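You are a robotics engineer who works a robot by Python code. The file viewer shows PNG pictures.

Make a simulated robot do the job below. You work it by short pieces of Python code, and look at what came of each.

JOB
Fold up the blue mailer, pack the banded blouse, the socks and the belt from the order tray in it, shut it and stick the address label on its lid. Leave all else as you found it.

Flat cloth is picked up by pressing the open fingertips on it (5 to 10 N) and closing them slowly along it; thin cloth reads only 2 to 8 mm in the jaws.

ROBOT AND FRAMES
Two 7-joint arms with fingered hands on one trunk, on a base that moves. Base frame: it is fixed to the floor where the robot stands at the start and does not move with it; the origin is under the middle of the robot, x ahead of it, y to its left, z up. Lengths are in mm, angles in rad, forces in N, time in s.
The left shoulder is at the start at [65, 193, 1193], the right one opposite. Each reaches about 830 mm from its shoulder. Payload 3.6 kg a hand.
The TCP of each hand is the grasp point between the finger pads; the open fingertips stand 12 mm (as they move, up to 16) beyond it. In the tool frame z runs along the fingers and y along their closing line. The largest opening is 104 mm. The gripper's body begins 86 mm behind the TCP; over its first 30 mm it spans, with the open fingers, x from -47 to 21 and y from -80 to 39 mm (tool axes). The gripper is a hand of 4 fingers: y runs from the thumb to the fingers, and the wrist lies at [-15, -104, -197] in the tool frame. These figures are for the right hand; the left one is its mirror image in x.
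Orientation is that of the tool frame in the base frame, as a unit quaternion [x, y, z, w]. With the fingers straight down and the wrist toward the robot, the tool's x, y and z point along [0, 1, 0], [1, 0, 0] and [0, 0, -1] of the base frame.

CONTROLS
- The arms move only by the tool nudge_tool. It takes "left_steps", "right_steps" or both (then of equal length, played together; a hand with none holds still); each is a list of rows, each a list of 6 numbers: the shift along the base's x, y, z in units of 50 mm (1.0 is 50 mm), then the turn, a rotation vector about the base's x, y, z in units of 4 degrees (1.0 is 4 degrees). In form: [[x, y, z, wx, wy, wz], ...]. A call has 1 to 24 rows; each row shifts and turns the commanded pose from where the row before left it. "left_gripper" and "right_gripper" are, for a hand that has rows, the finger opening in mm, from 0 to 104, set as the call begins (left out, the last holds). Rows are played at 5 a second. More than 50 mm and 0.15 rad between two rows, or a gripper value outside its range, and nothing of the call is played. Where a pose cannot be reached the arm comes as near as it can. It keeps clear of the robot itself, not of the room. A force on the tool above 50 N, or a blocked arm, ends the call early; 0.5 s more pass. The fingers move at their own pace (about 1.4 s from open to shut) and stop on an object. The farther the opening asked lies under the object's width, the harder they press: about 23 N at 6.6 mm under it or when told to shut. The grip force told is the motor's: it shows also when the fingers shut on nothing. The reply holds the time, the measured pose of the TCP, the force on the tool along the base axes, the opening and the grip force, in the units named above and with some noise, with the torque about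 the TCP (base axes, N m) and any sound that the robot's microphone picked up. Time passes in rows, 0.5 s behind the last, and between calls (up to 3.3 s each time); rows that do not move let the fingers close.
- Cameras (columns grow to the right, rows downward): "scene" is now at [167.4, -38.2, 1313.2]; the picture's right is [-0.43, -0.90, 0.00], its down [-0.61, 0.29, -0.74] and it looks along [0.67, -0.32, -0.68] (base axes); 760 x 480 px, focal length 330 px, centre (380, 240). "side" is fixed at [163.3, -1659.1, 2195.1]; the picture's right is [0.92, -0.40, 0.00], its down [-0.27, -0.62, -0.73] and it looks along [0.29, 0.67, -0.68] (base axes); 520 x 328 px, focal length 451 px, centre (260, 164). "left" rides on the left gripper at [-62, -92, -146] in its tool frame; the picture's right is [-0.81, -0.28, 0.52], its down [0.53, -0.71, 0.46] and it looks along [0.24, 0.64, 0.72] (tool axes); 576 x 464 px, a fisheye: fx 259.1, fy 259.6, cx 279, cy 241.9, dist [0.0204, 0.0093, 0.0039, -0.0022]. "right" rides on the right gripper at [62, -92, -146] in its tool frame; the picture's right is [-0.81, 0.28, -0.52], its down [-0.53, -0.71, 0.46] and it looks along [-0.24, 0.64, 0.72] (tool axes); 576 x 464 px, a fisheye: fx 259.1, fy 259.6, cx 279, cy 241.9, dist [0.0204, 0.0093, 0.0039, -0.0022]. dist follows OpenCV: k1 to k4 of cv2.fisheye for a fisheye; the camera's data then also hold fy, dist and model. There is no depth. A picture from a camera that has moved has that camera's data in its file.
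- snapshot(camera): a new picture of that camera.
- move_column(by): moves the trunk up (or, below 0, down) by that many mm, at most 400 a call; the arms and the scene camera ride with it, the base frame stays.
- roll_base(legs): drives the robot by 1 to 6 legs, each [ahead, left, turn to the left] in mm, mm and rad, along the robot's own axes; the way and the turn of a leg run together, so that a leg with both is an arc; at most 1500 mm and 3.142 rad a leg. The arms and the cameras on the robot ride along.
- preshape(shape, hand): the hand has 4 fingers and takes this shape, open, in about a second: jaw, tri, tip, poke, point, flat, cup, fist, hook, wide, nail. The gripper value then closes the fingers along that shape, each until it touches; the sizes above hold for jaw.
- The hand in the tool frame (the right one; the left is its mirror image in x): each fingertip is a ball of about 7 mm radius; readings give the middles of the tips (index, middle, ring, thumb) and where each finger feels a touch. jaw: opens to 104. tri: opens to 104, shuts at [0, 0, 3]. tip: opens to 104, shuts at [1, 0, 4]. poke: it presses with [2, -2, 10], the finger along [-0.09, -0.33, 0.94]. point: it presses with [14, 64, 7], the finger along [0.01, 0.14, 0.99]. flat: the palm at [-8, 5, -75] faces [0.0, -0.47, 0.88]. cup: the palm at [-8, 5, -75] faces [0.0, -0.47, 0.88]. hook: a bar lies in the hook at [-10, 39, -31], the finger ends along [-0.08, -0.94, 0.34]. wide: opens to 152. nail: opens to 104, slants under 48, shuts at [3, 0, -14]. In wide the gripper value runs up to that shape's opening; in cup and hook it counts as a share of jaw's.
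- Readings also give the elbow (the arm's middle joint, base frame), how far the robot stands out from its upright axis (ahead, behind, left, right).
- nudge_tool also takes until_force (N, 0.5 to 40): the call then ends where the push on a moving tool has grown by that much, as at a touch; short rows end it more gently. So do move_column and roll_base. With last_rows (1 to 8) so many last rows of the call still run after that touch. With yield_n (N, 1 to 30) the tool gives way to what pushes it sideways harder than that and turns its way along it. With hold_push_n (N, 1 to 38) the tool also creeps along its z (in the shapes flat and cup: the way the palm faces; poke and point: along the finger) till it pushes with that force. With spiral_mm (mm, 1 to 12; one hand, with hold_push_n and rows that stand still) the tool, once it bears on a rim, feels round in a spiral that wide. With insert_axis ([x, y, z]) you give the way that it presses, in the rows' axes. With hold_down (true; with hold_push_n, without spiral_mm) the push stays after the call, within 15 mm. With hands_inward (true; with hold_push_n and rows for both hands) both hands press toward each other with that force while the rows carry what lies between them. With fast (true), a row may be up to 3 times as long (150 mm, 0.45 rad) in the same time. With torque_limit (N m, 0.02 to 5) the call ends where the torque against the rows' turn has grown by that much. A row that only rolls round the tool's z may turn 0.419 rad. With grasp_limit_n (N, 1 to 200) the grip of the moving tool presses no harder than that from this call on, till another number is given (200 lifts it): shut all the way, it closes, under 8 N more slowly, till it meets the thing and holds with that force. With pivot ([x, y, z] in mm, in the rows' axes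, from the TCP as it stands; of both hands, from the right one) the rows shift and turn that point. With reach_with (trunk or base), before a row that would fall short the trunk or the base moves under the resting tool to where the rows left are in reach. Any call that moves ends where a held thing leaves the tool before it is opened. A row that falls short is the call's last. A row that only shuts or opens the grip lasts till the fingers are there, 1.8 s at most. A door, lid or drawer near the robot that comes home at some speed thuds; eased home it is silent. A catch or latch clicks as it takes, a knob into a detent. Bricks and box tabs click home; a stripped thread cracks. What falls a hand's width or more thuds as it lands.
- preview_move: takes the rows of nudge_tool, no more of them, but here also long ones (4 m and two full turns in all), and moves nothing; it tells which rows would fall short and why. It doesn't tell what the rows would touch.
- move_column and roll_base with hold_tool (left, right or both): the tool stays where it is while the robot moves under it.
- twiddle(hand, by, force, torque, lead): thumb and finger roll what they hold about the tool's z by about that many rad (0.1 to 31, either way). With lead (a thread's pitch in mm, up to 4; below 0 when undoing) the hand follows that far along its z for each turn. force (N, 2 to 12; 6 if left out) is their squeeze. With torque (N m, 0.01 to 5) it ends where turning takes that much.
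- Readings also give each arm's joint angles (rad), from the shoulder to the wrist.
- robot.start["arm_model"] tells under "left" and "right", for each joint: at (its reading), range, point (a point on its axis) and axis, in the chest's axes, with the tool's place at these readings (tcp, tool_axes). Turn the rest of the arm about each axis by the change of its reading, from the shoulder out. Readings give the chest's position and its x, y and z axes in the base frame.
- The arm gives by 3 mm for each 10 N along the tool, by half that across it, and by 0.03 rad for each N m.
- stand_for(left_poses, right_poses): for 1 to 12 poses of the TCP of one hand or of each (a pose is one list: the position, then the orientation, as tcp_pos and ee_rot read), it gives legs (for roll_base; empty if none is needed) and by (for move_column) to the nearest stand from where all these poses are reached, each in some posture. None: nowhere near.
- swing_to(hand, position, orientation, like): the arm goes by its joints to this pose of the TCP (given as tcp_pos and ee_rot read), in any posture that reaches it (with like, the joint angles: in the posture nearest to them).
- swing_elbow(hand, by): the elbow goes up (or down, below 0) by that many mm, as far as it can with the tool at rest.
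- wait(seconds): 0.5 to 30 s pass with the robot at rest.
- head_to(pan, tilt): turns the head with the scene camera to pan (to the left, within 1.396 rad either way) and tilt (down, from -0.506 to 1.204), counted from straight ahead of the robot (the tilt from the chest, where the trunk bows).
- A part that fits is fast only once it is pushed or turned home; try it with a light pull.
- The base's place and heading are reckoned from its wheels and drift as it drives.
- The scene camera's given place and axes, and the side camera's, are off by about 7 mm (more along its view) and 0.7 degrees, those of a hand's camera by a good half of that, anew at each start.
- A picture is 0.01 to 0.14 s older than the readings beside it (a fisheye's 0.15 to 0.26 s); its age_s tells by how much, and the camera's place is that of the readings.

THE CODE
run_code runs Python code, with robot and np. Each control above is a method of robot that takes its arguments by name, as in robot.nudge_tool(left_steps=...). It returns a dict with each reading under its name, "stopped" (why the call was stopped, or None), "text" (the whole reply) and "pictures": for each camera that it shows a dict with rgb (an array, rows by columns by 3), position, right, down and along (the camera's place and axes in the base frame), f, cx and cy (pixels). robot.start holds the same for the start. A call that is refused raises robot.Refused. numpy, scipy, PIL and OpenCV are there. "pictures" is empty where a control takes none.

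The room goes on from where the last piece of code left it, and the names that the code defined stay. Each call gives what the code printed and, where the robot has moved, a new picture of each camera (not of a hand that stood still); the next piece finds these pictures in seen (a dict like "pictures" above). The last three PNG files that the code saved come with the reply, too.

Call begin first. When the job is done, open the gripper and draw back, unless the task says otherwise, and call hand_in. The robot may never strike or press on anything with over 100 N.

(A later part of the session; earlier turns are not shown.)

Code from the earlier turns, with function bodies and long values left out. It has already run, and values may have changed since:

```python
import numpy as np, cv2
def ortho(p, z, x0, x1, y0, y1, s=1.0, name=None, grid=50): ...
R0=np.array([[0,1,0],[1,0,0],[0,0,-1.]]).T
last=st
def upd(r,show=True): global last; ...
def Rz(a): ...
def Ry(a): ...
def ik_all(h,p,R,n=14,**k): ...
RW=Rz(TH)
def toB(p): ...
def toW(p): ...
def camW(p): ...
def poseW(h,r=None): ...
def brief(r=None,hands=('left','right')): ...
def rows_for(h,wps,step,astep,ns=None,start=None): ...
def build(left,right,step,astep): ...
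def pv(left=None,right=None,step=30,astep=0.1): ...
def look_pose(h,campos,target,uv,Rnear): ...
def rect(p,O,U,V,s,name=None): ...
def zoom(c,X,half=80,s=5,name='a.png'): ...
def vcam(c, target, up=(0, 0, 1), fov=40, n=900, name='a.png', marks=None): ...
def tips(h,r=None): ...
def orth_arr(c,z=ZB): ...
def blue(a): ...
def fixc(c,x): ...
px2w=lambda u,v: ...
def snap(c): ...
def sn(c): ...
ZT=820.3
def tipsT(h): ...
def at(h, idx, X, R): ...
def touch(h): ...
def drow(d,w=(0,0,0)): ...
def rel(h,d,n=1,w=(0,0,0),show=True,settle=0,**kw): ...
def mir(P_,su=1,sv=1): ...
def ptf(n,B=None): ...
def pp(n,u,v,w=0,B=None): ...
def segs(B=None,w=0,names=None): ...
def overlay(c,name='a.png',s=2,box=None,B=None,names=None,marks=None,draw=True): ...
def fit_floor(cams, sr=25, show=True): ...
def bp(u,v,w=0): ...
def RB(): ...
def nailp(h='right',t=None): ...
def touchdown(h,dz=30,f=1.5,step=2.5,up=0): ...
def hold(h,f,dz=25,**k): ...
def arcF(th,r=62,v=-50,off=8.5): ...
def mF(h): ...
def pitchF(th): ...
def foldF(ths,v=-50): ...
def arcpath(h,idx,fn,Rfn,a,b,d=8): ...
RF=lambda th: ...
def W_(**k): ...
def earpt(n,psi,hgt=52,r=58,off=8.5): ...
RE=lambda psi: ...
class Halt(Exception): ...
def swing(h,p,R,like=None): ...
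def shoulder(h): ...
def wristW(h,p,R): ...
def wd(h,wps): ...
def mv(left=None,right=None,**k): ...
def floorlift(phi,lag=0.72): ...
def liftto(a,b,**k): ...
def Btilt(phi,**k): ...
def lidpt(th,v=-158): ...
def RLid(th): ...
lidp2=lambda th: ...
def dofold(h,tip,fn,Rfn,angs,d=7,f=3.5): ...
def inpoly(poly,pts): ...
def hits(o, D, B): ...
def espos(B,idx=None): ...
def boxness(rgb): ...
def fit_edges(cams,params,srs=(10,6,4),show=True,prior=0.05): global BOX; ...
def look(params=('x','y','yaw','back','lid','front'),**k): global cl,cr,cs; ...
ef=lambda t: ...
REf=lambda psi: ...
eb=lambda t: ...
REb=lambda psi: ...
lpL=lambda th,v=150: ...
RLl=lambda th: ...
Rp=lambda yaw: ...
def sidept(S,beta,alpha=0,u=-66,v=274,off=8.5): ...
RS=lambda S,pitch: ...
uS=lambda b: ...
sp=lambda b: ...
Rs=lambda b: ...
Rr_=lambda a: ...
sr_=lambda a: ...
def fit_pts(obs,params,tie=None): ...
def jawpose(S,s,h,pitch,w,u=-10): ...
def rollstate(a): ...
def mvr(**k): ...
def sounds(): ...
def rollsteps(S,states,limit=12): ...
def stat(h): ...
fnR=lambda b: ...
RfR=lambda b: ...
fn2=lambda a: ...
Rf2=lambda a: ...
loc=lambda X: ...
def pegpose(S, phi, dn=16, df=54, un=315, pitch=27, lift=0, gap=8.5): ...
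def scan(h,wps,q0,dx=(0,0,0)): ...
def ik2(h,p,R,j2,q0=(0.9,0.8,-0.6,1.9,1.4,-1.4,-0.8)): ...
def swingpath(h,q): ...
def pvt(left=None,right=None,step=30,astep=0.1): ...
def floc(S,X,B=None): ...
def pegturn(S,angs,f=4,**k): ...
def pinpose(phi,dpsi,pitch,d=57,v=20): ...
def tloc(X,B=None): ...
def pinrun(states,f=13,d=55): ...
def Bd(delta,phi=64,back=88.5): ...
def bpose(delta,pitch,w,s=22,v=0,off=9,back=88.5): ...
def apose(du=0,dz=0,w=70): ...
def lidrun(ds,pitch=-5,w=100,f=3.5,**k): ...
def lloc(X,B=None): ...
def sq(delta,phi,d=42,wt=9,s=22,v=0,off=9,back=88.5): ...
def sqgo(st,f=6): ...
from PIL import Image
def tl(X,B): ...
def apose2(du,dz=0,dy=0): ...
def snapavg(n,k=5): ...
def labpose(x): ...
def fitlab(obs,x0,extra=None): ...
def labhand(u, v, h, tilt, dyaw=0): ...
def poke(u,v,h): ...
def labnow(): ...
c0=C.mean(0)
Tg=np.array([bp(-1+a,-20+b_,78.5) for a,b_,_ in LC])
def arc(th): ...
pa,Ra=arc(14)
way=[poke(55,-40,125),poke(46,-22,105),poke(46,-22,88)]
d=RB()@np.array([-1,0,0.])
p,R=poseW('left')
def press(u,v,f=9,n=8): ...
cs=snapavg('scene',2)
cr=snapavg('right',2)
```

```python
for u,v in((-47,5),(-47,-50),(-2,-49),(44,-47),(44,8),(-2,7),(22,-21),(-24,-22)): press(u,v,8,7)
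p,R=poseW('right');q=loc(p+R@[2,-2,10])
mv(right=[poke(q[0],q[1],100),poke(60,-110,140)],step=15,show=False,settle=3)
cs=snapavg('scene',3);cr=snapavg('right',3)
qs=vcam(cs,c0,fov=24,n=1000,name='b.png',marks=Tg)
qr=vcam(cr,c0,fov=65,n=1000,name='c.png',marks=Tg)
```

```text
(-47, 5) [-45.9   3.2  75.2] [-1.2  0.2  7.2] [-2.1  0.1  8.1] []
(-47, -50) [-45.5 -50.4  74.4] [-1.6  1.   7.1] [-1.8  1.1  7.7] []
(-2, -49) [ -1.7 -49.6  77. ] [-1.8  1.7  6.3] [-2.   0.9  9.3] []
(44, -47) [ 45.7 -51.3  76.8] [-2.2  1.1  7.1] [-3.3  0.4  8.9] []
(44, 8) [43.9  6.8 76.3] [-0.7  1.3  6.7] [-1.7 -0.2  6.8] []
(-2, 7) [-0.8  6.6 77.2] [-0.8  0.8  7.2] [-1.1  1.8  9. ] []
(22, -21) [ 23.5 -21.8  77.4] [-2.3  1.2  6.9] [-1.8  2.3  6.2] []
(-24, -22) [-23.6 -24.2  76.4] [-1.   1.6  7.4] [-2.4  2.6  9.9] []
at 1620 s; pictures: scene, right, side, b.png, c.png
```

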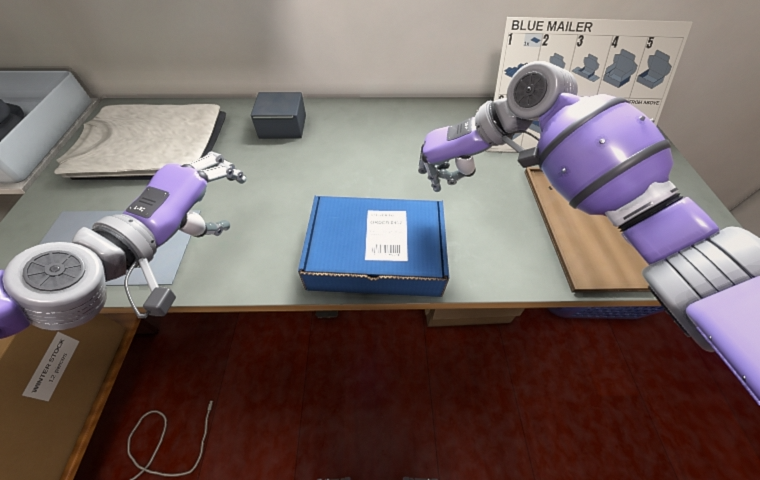

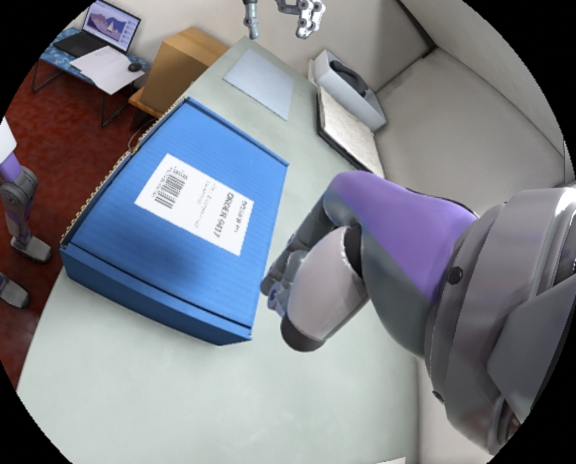

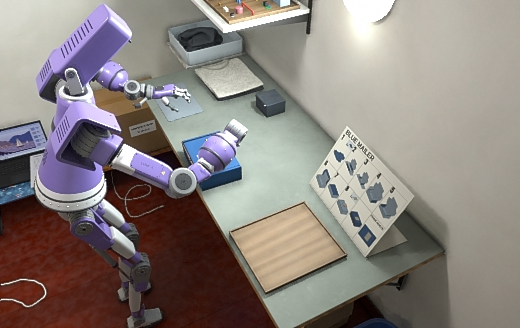

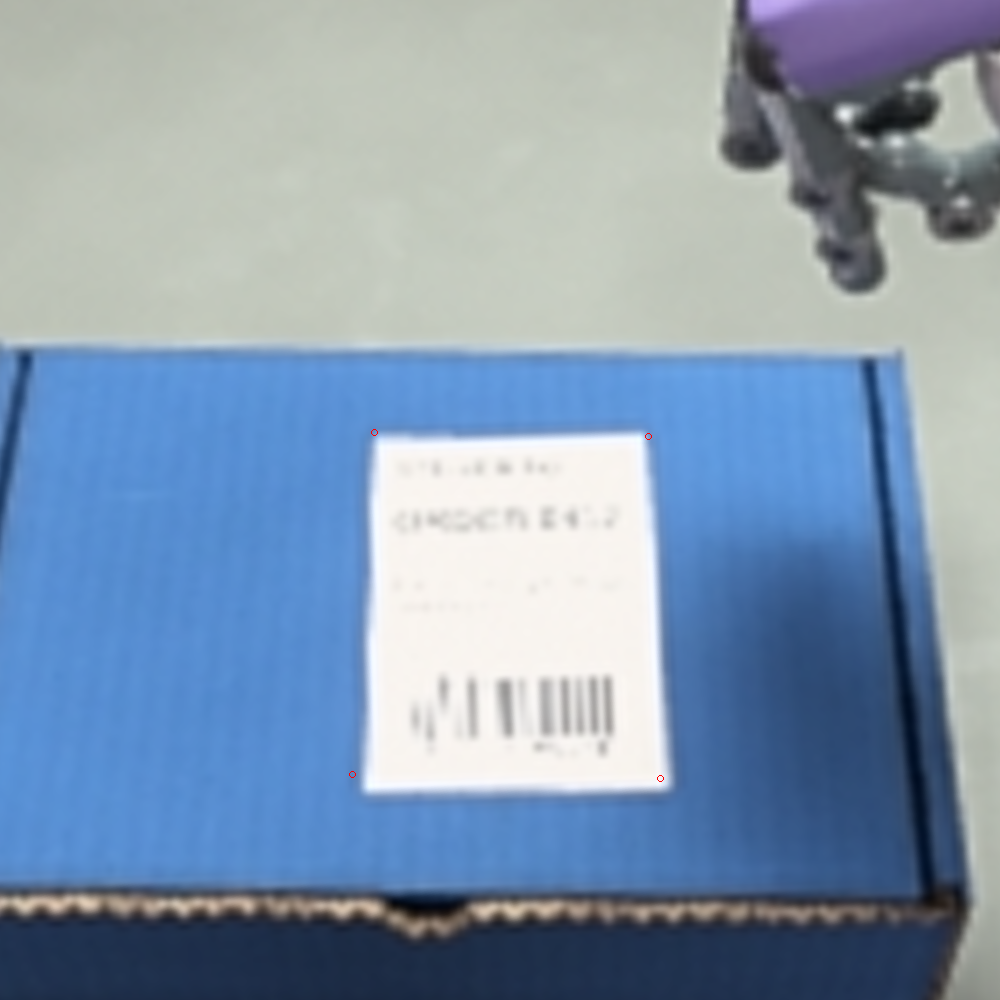

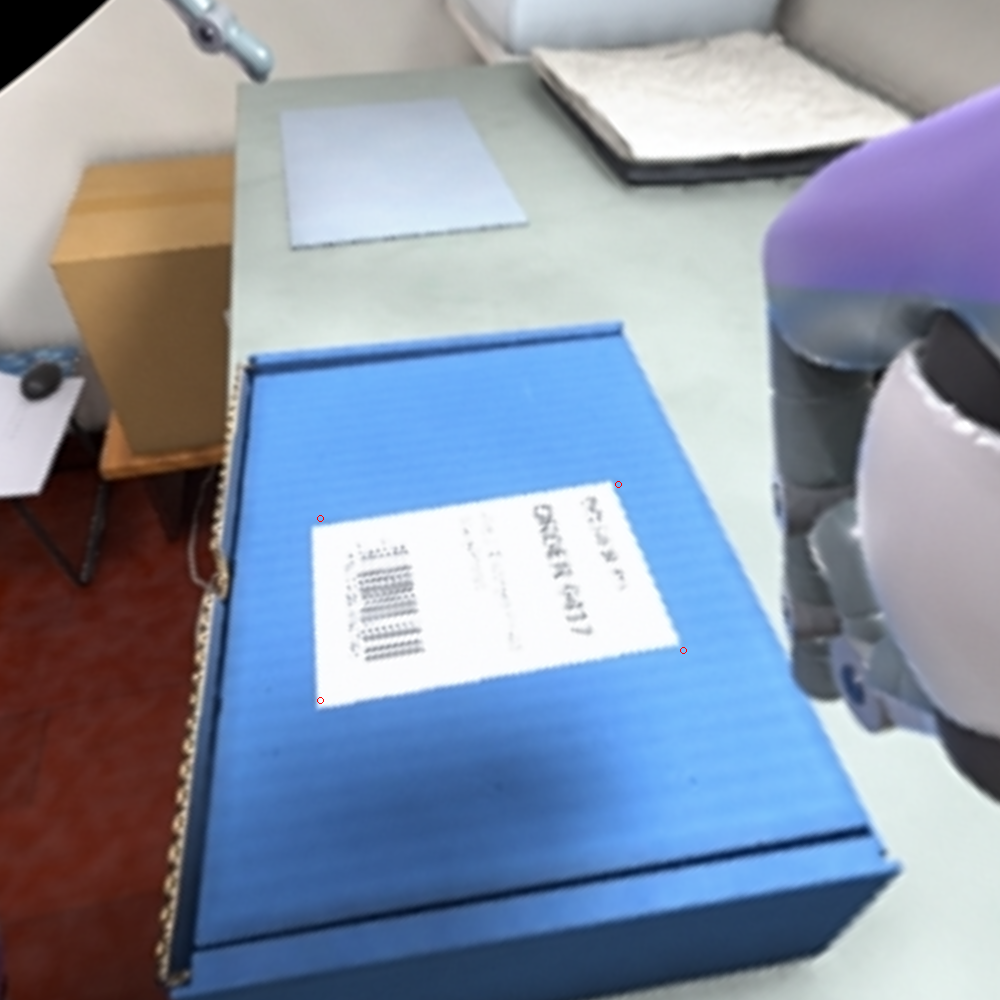

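```python
before=cs
mv(right=[poke(-44,-45,105)],step=15,show=False)
press(-44,-45,4,4)
dv=RB()@np.array([0,1.,0])
for i in range(3):
    rel('right',dv*5,5,show=False,hold_push_n=4);p,R=poseW('right');print(loc(p+R@[2,-2,10]),RW.T@np.array(last['right_wrist_force']))
p,R=poseW('right');q=loc(p+R@[2,-2,10])
mv(right=[poke(q[0],q[1],100),poke(60,-110,140)],step=15,show=False,settle=3)
cs=snapavg('scene',3)
qs=vcam(cs,c0,fov=24,n=1000,name='b.png',marks=Tg)
```

```text
(-44, -45) [-43.6 -46.5  75.8] [-0.2  0.6  3.2] [-0.5 -0.2  4.6] []
[-44.3 -42.2  75.6] [ 0.4 -1.8  5.4]
[-44.5 -36.7  75.4] [-0.9 -1.7  6.5]
[-43.7 -32.2  75.8] [1.4 0.3 1.4]
at 1635 s; pictures: scene, right, side, b.png
```

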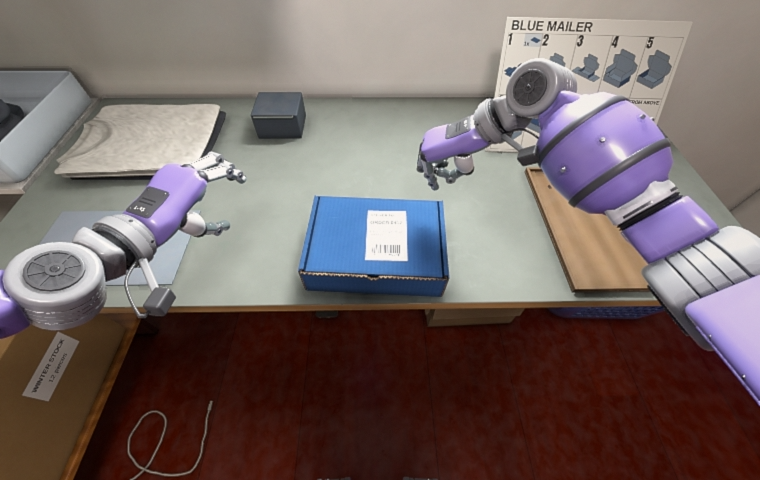

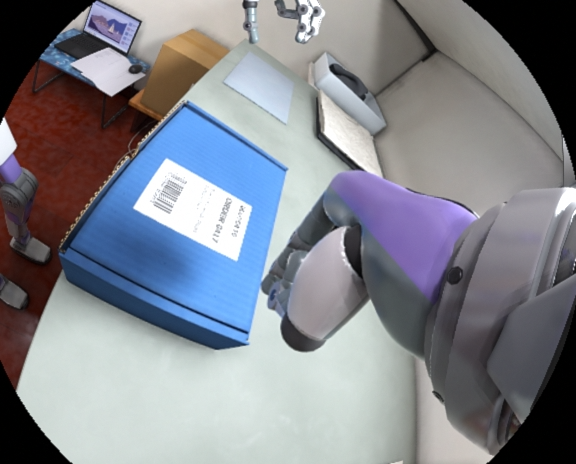

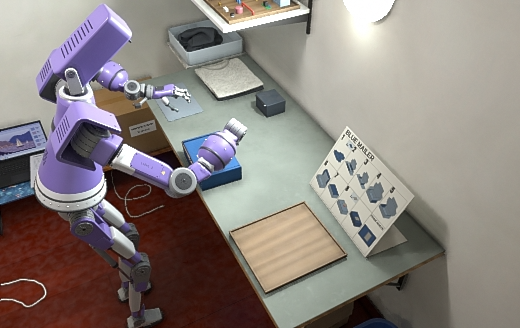

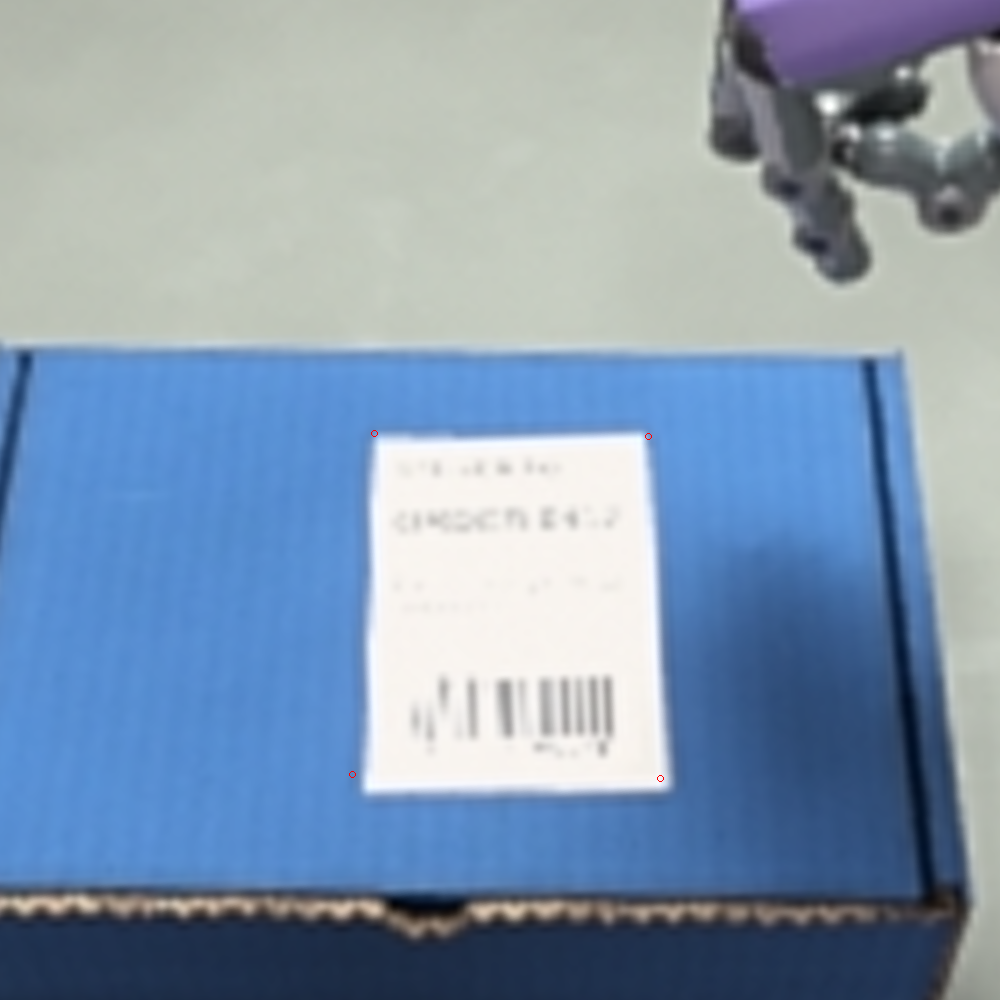

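```python
du=RB()@np.array([1.,0,0])
mv(right=[poke(-48,-47,105)],step=15,show=False)
for v in (-47,-22,4):
    press(-49,v,6,3)
    rel('right',du*94,22,show=False,hold_push_n=6);p,R=poseW('right');print(loc(p+R@[2,-2,10]),RW.T@np.array(last['right_wrist_force']),sounds())
p,R=poseW('right');q=loc(p+R@[2,-2,10])
mv(right=[poke(q[0],q[1],105),poke(40,-90,170),(np.array([330,-260,1030.]),Rz(40)@Ry(-25)@R0)],step=22,astep=0.12,show=False)
upd(robot.preshape(shape='jaw',hand='right'),False);upd(robot.preshape(shape='jaw',hand='left'),False)
mv(left=[(np.array([340,340,1040.]),Rz(-25)@Ry(-30)@R0)],step=22,show=False,lg=100,settle=2)
rel('right',[0,0,0],4,right_gripper=100,show=False)
upd(robot.wait(seconds=10),False)
look(('x','y','yaw'),srs=(6,4))
cs=snapavg('scene',4);cd=snap('side')
o_=ortho(cs,ZT+77,320,560,-120,210,3.5,'a.png')
d0=robot.start['pictures']['side']['rgb']
Image.fromarray(np.vstack([d0,cd['rgb']])).resize((1040,1312),Image.LANCZOS).save('b.png')
Image.fromarray(np.vstack([robot.start['pictures']['scene']['rgb'],cs['rgb']])).resize((1140,1440),Image.LANCZOS).save('c.png')
print(last['left_grip_width'], last['right_grip_width'])
```

```text
(-49, -47) [-49.9 -46.5  74.2] [-0.1  0.9  3.1] [-1.2  2.   4.4] []
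[ 44.9 -47.9  74. ] [-1.8  0.2  3.8] []
(-49, -22) [-48.9 -21.3  75.4] [-0.9  0.5  4. ] [-0.5  0.6  6. ] []
[ 45.2 -19.7  74.2] [-2.4 -0.   6.5] []
(-49, 4) [-48.5   2.8  76.4] [-0.3  1.4  4. ] [0.5 1.5 4.9] []
[45.   1.7 73.3] [-2.2 -0.3  5.9] []
{'x': 433.4, 'y': 45.9, 'yaw': -2.9} n 808 med 0.51
97.9 96.1
at 1685 s; pictures: scene, right, left, side, a.png, b.png, c.png
```

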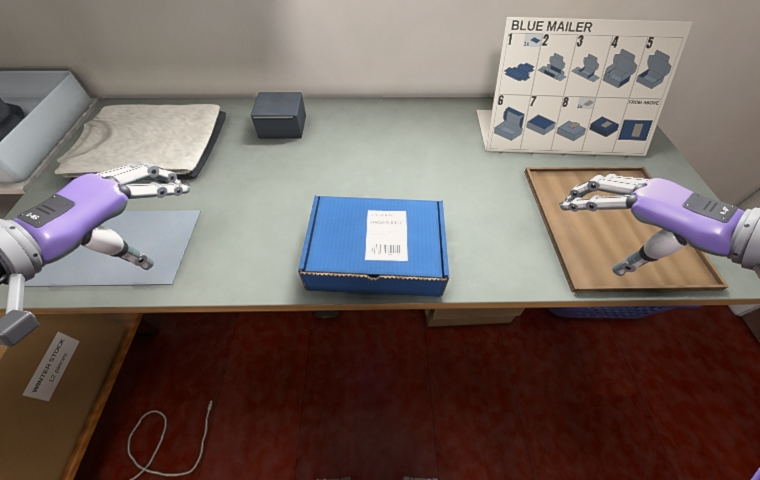

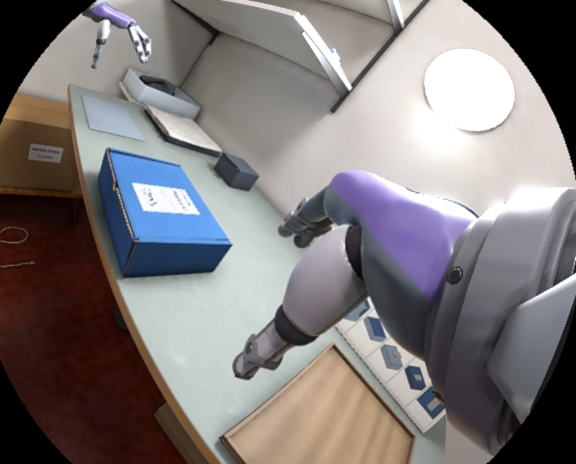

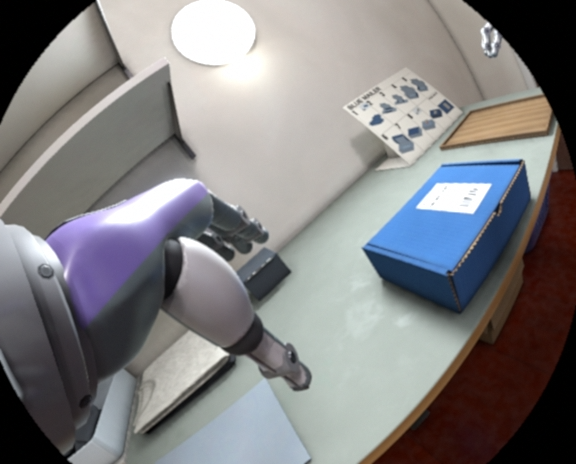

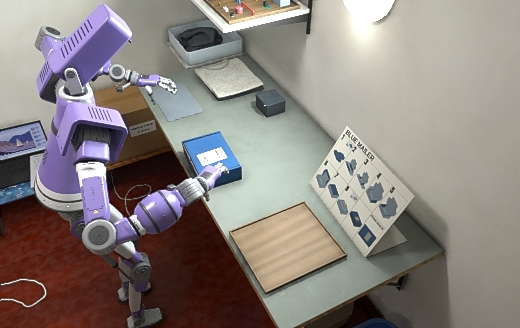

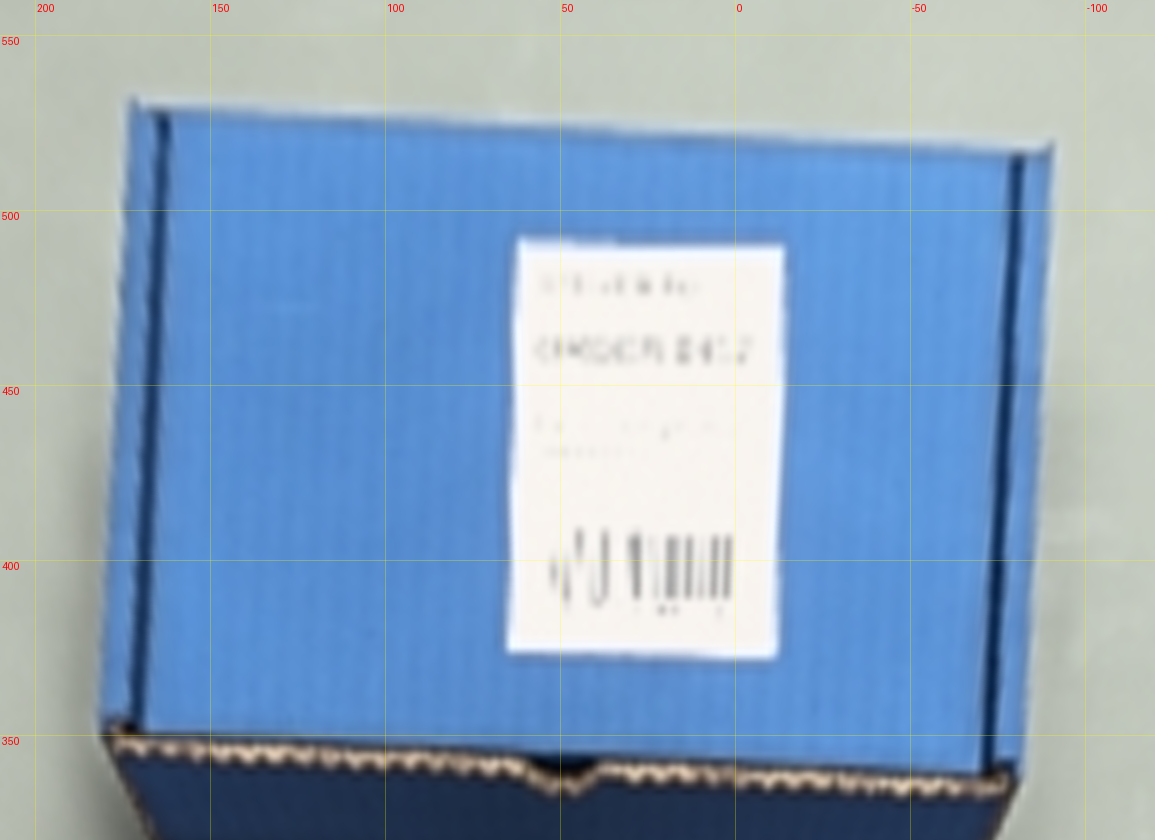

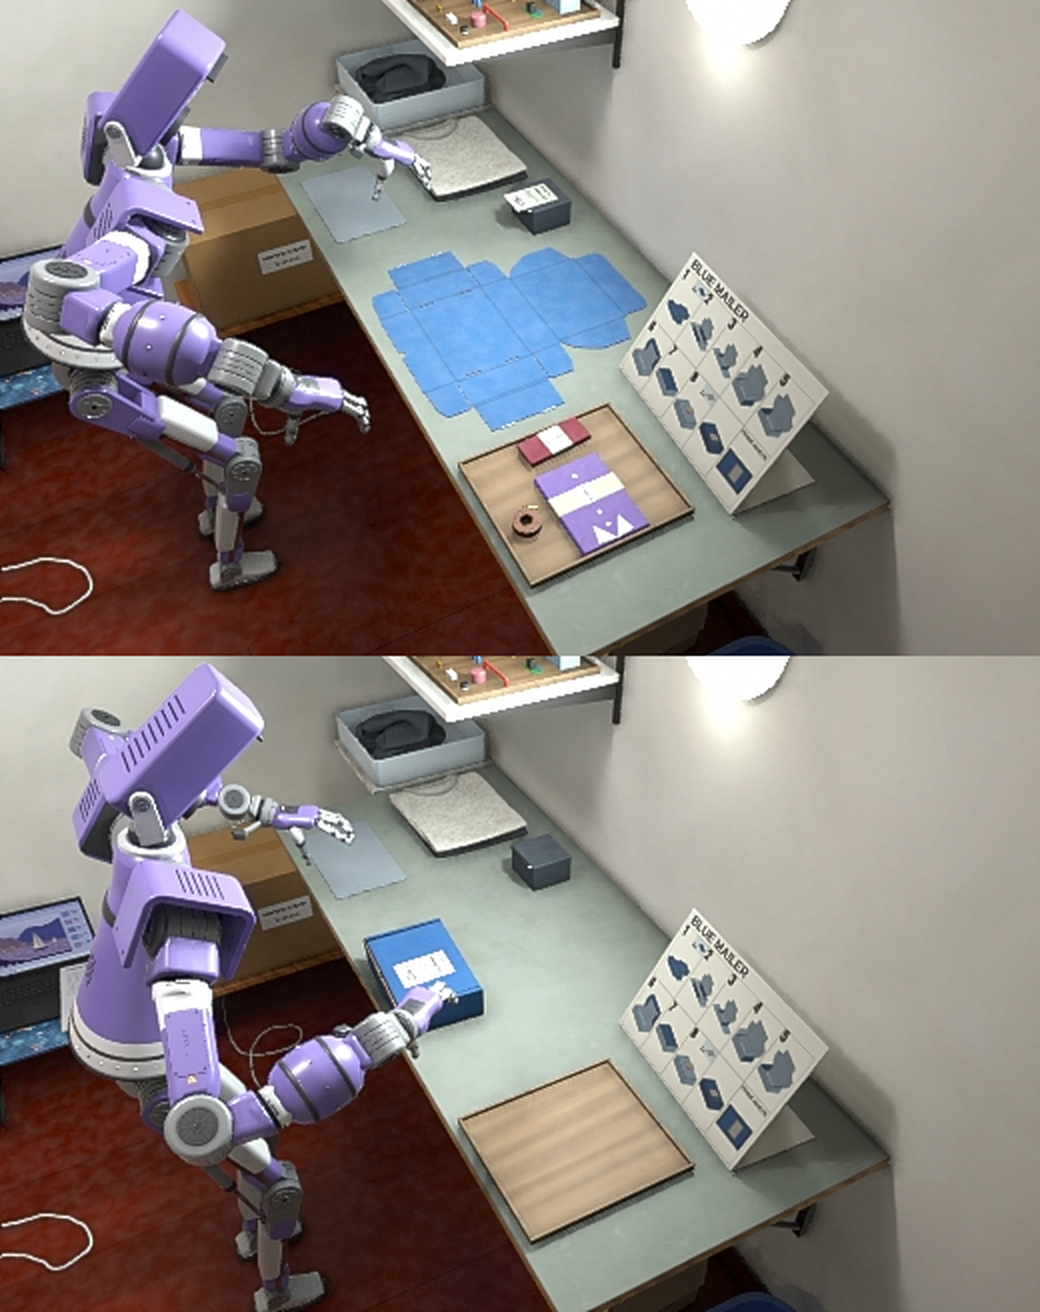

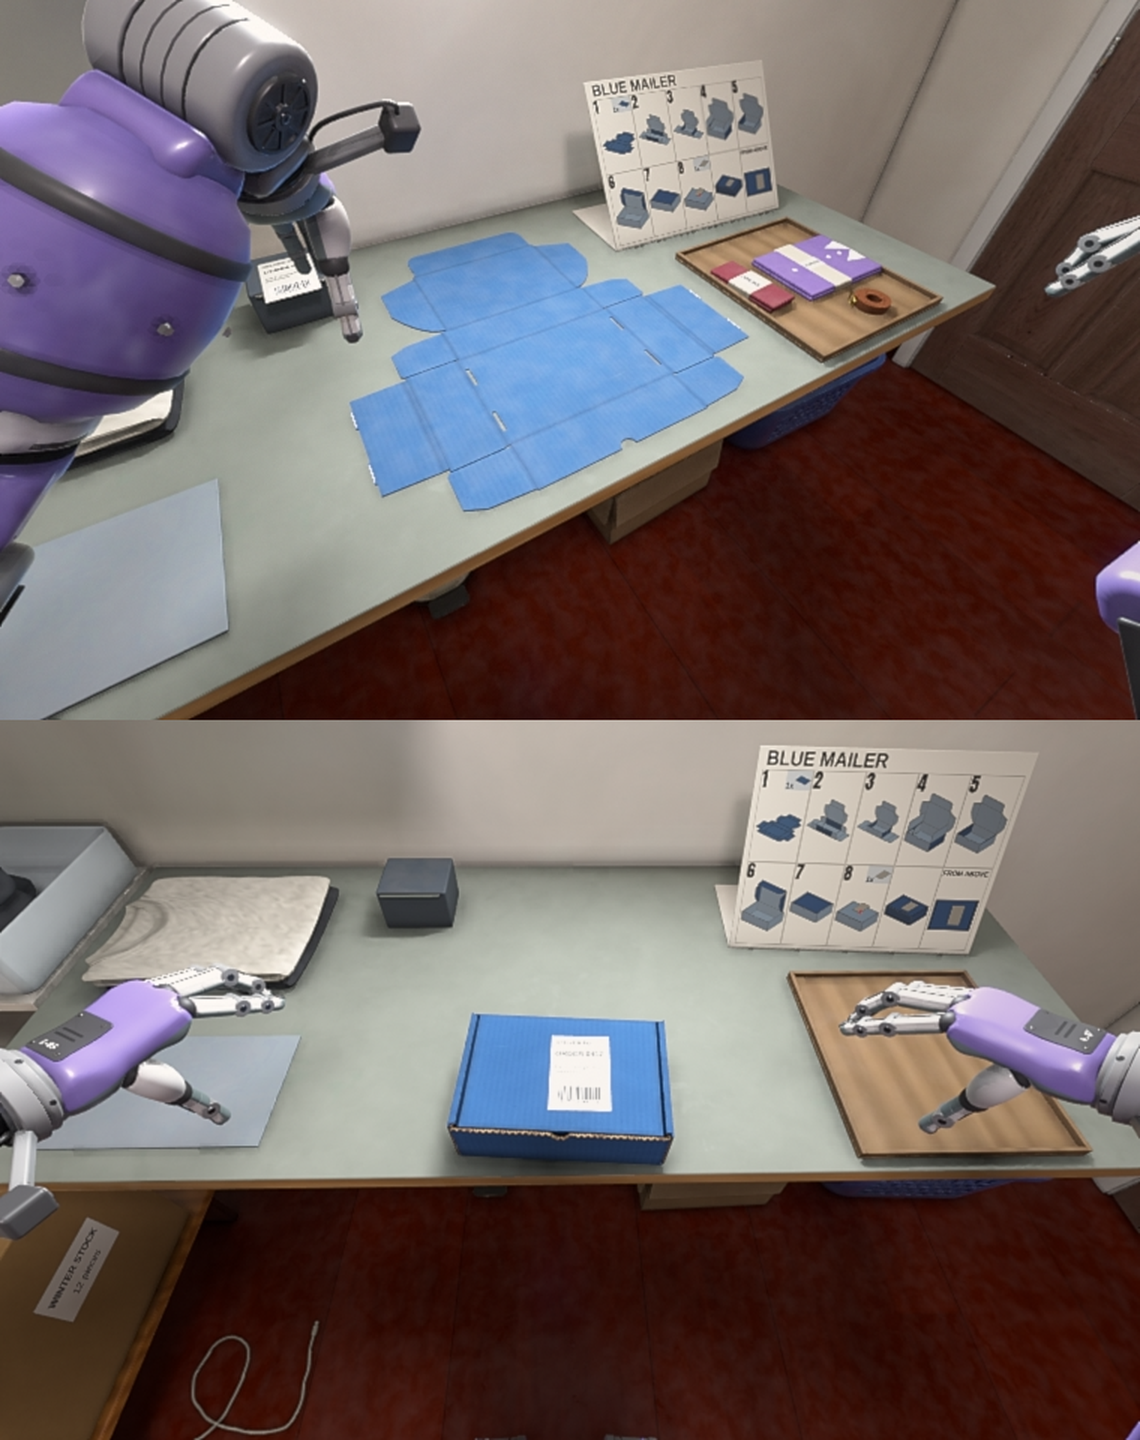

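Request:
hand_in()

```text
Handed in.
```

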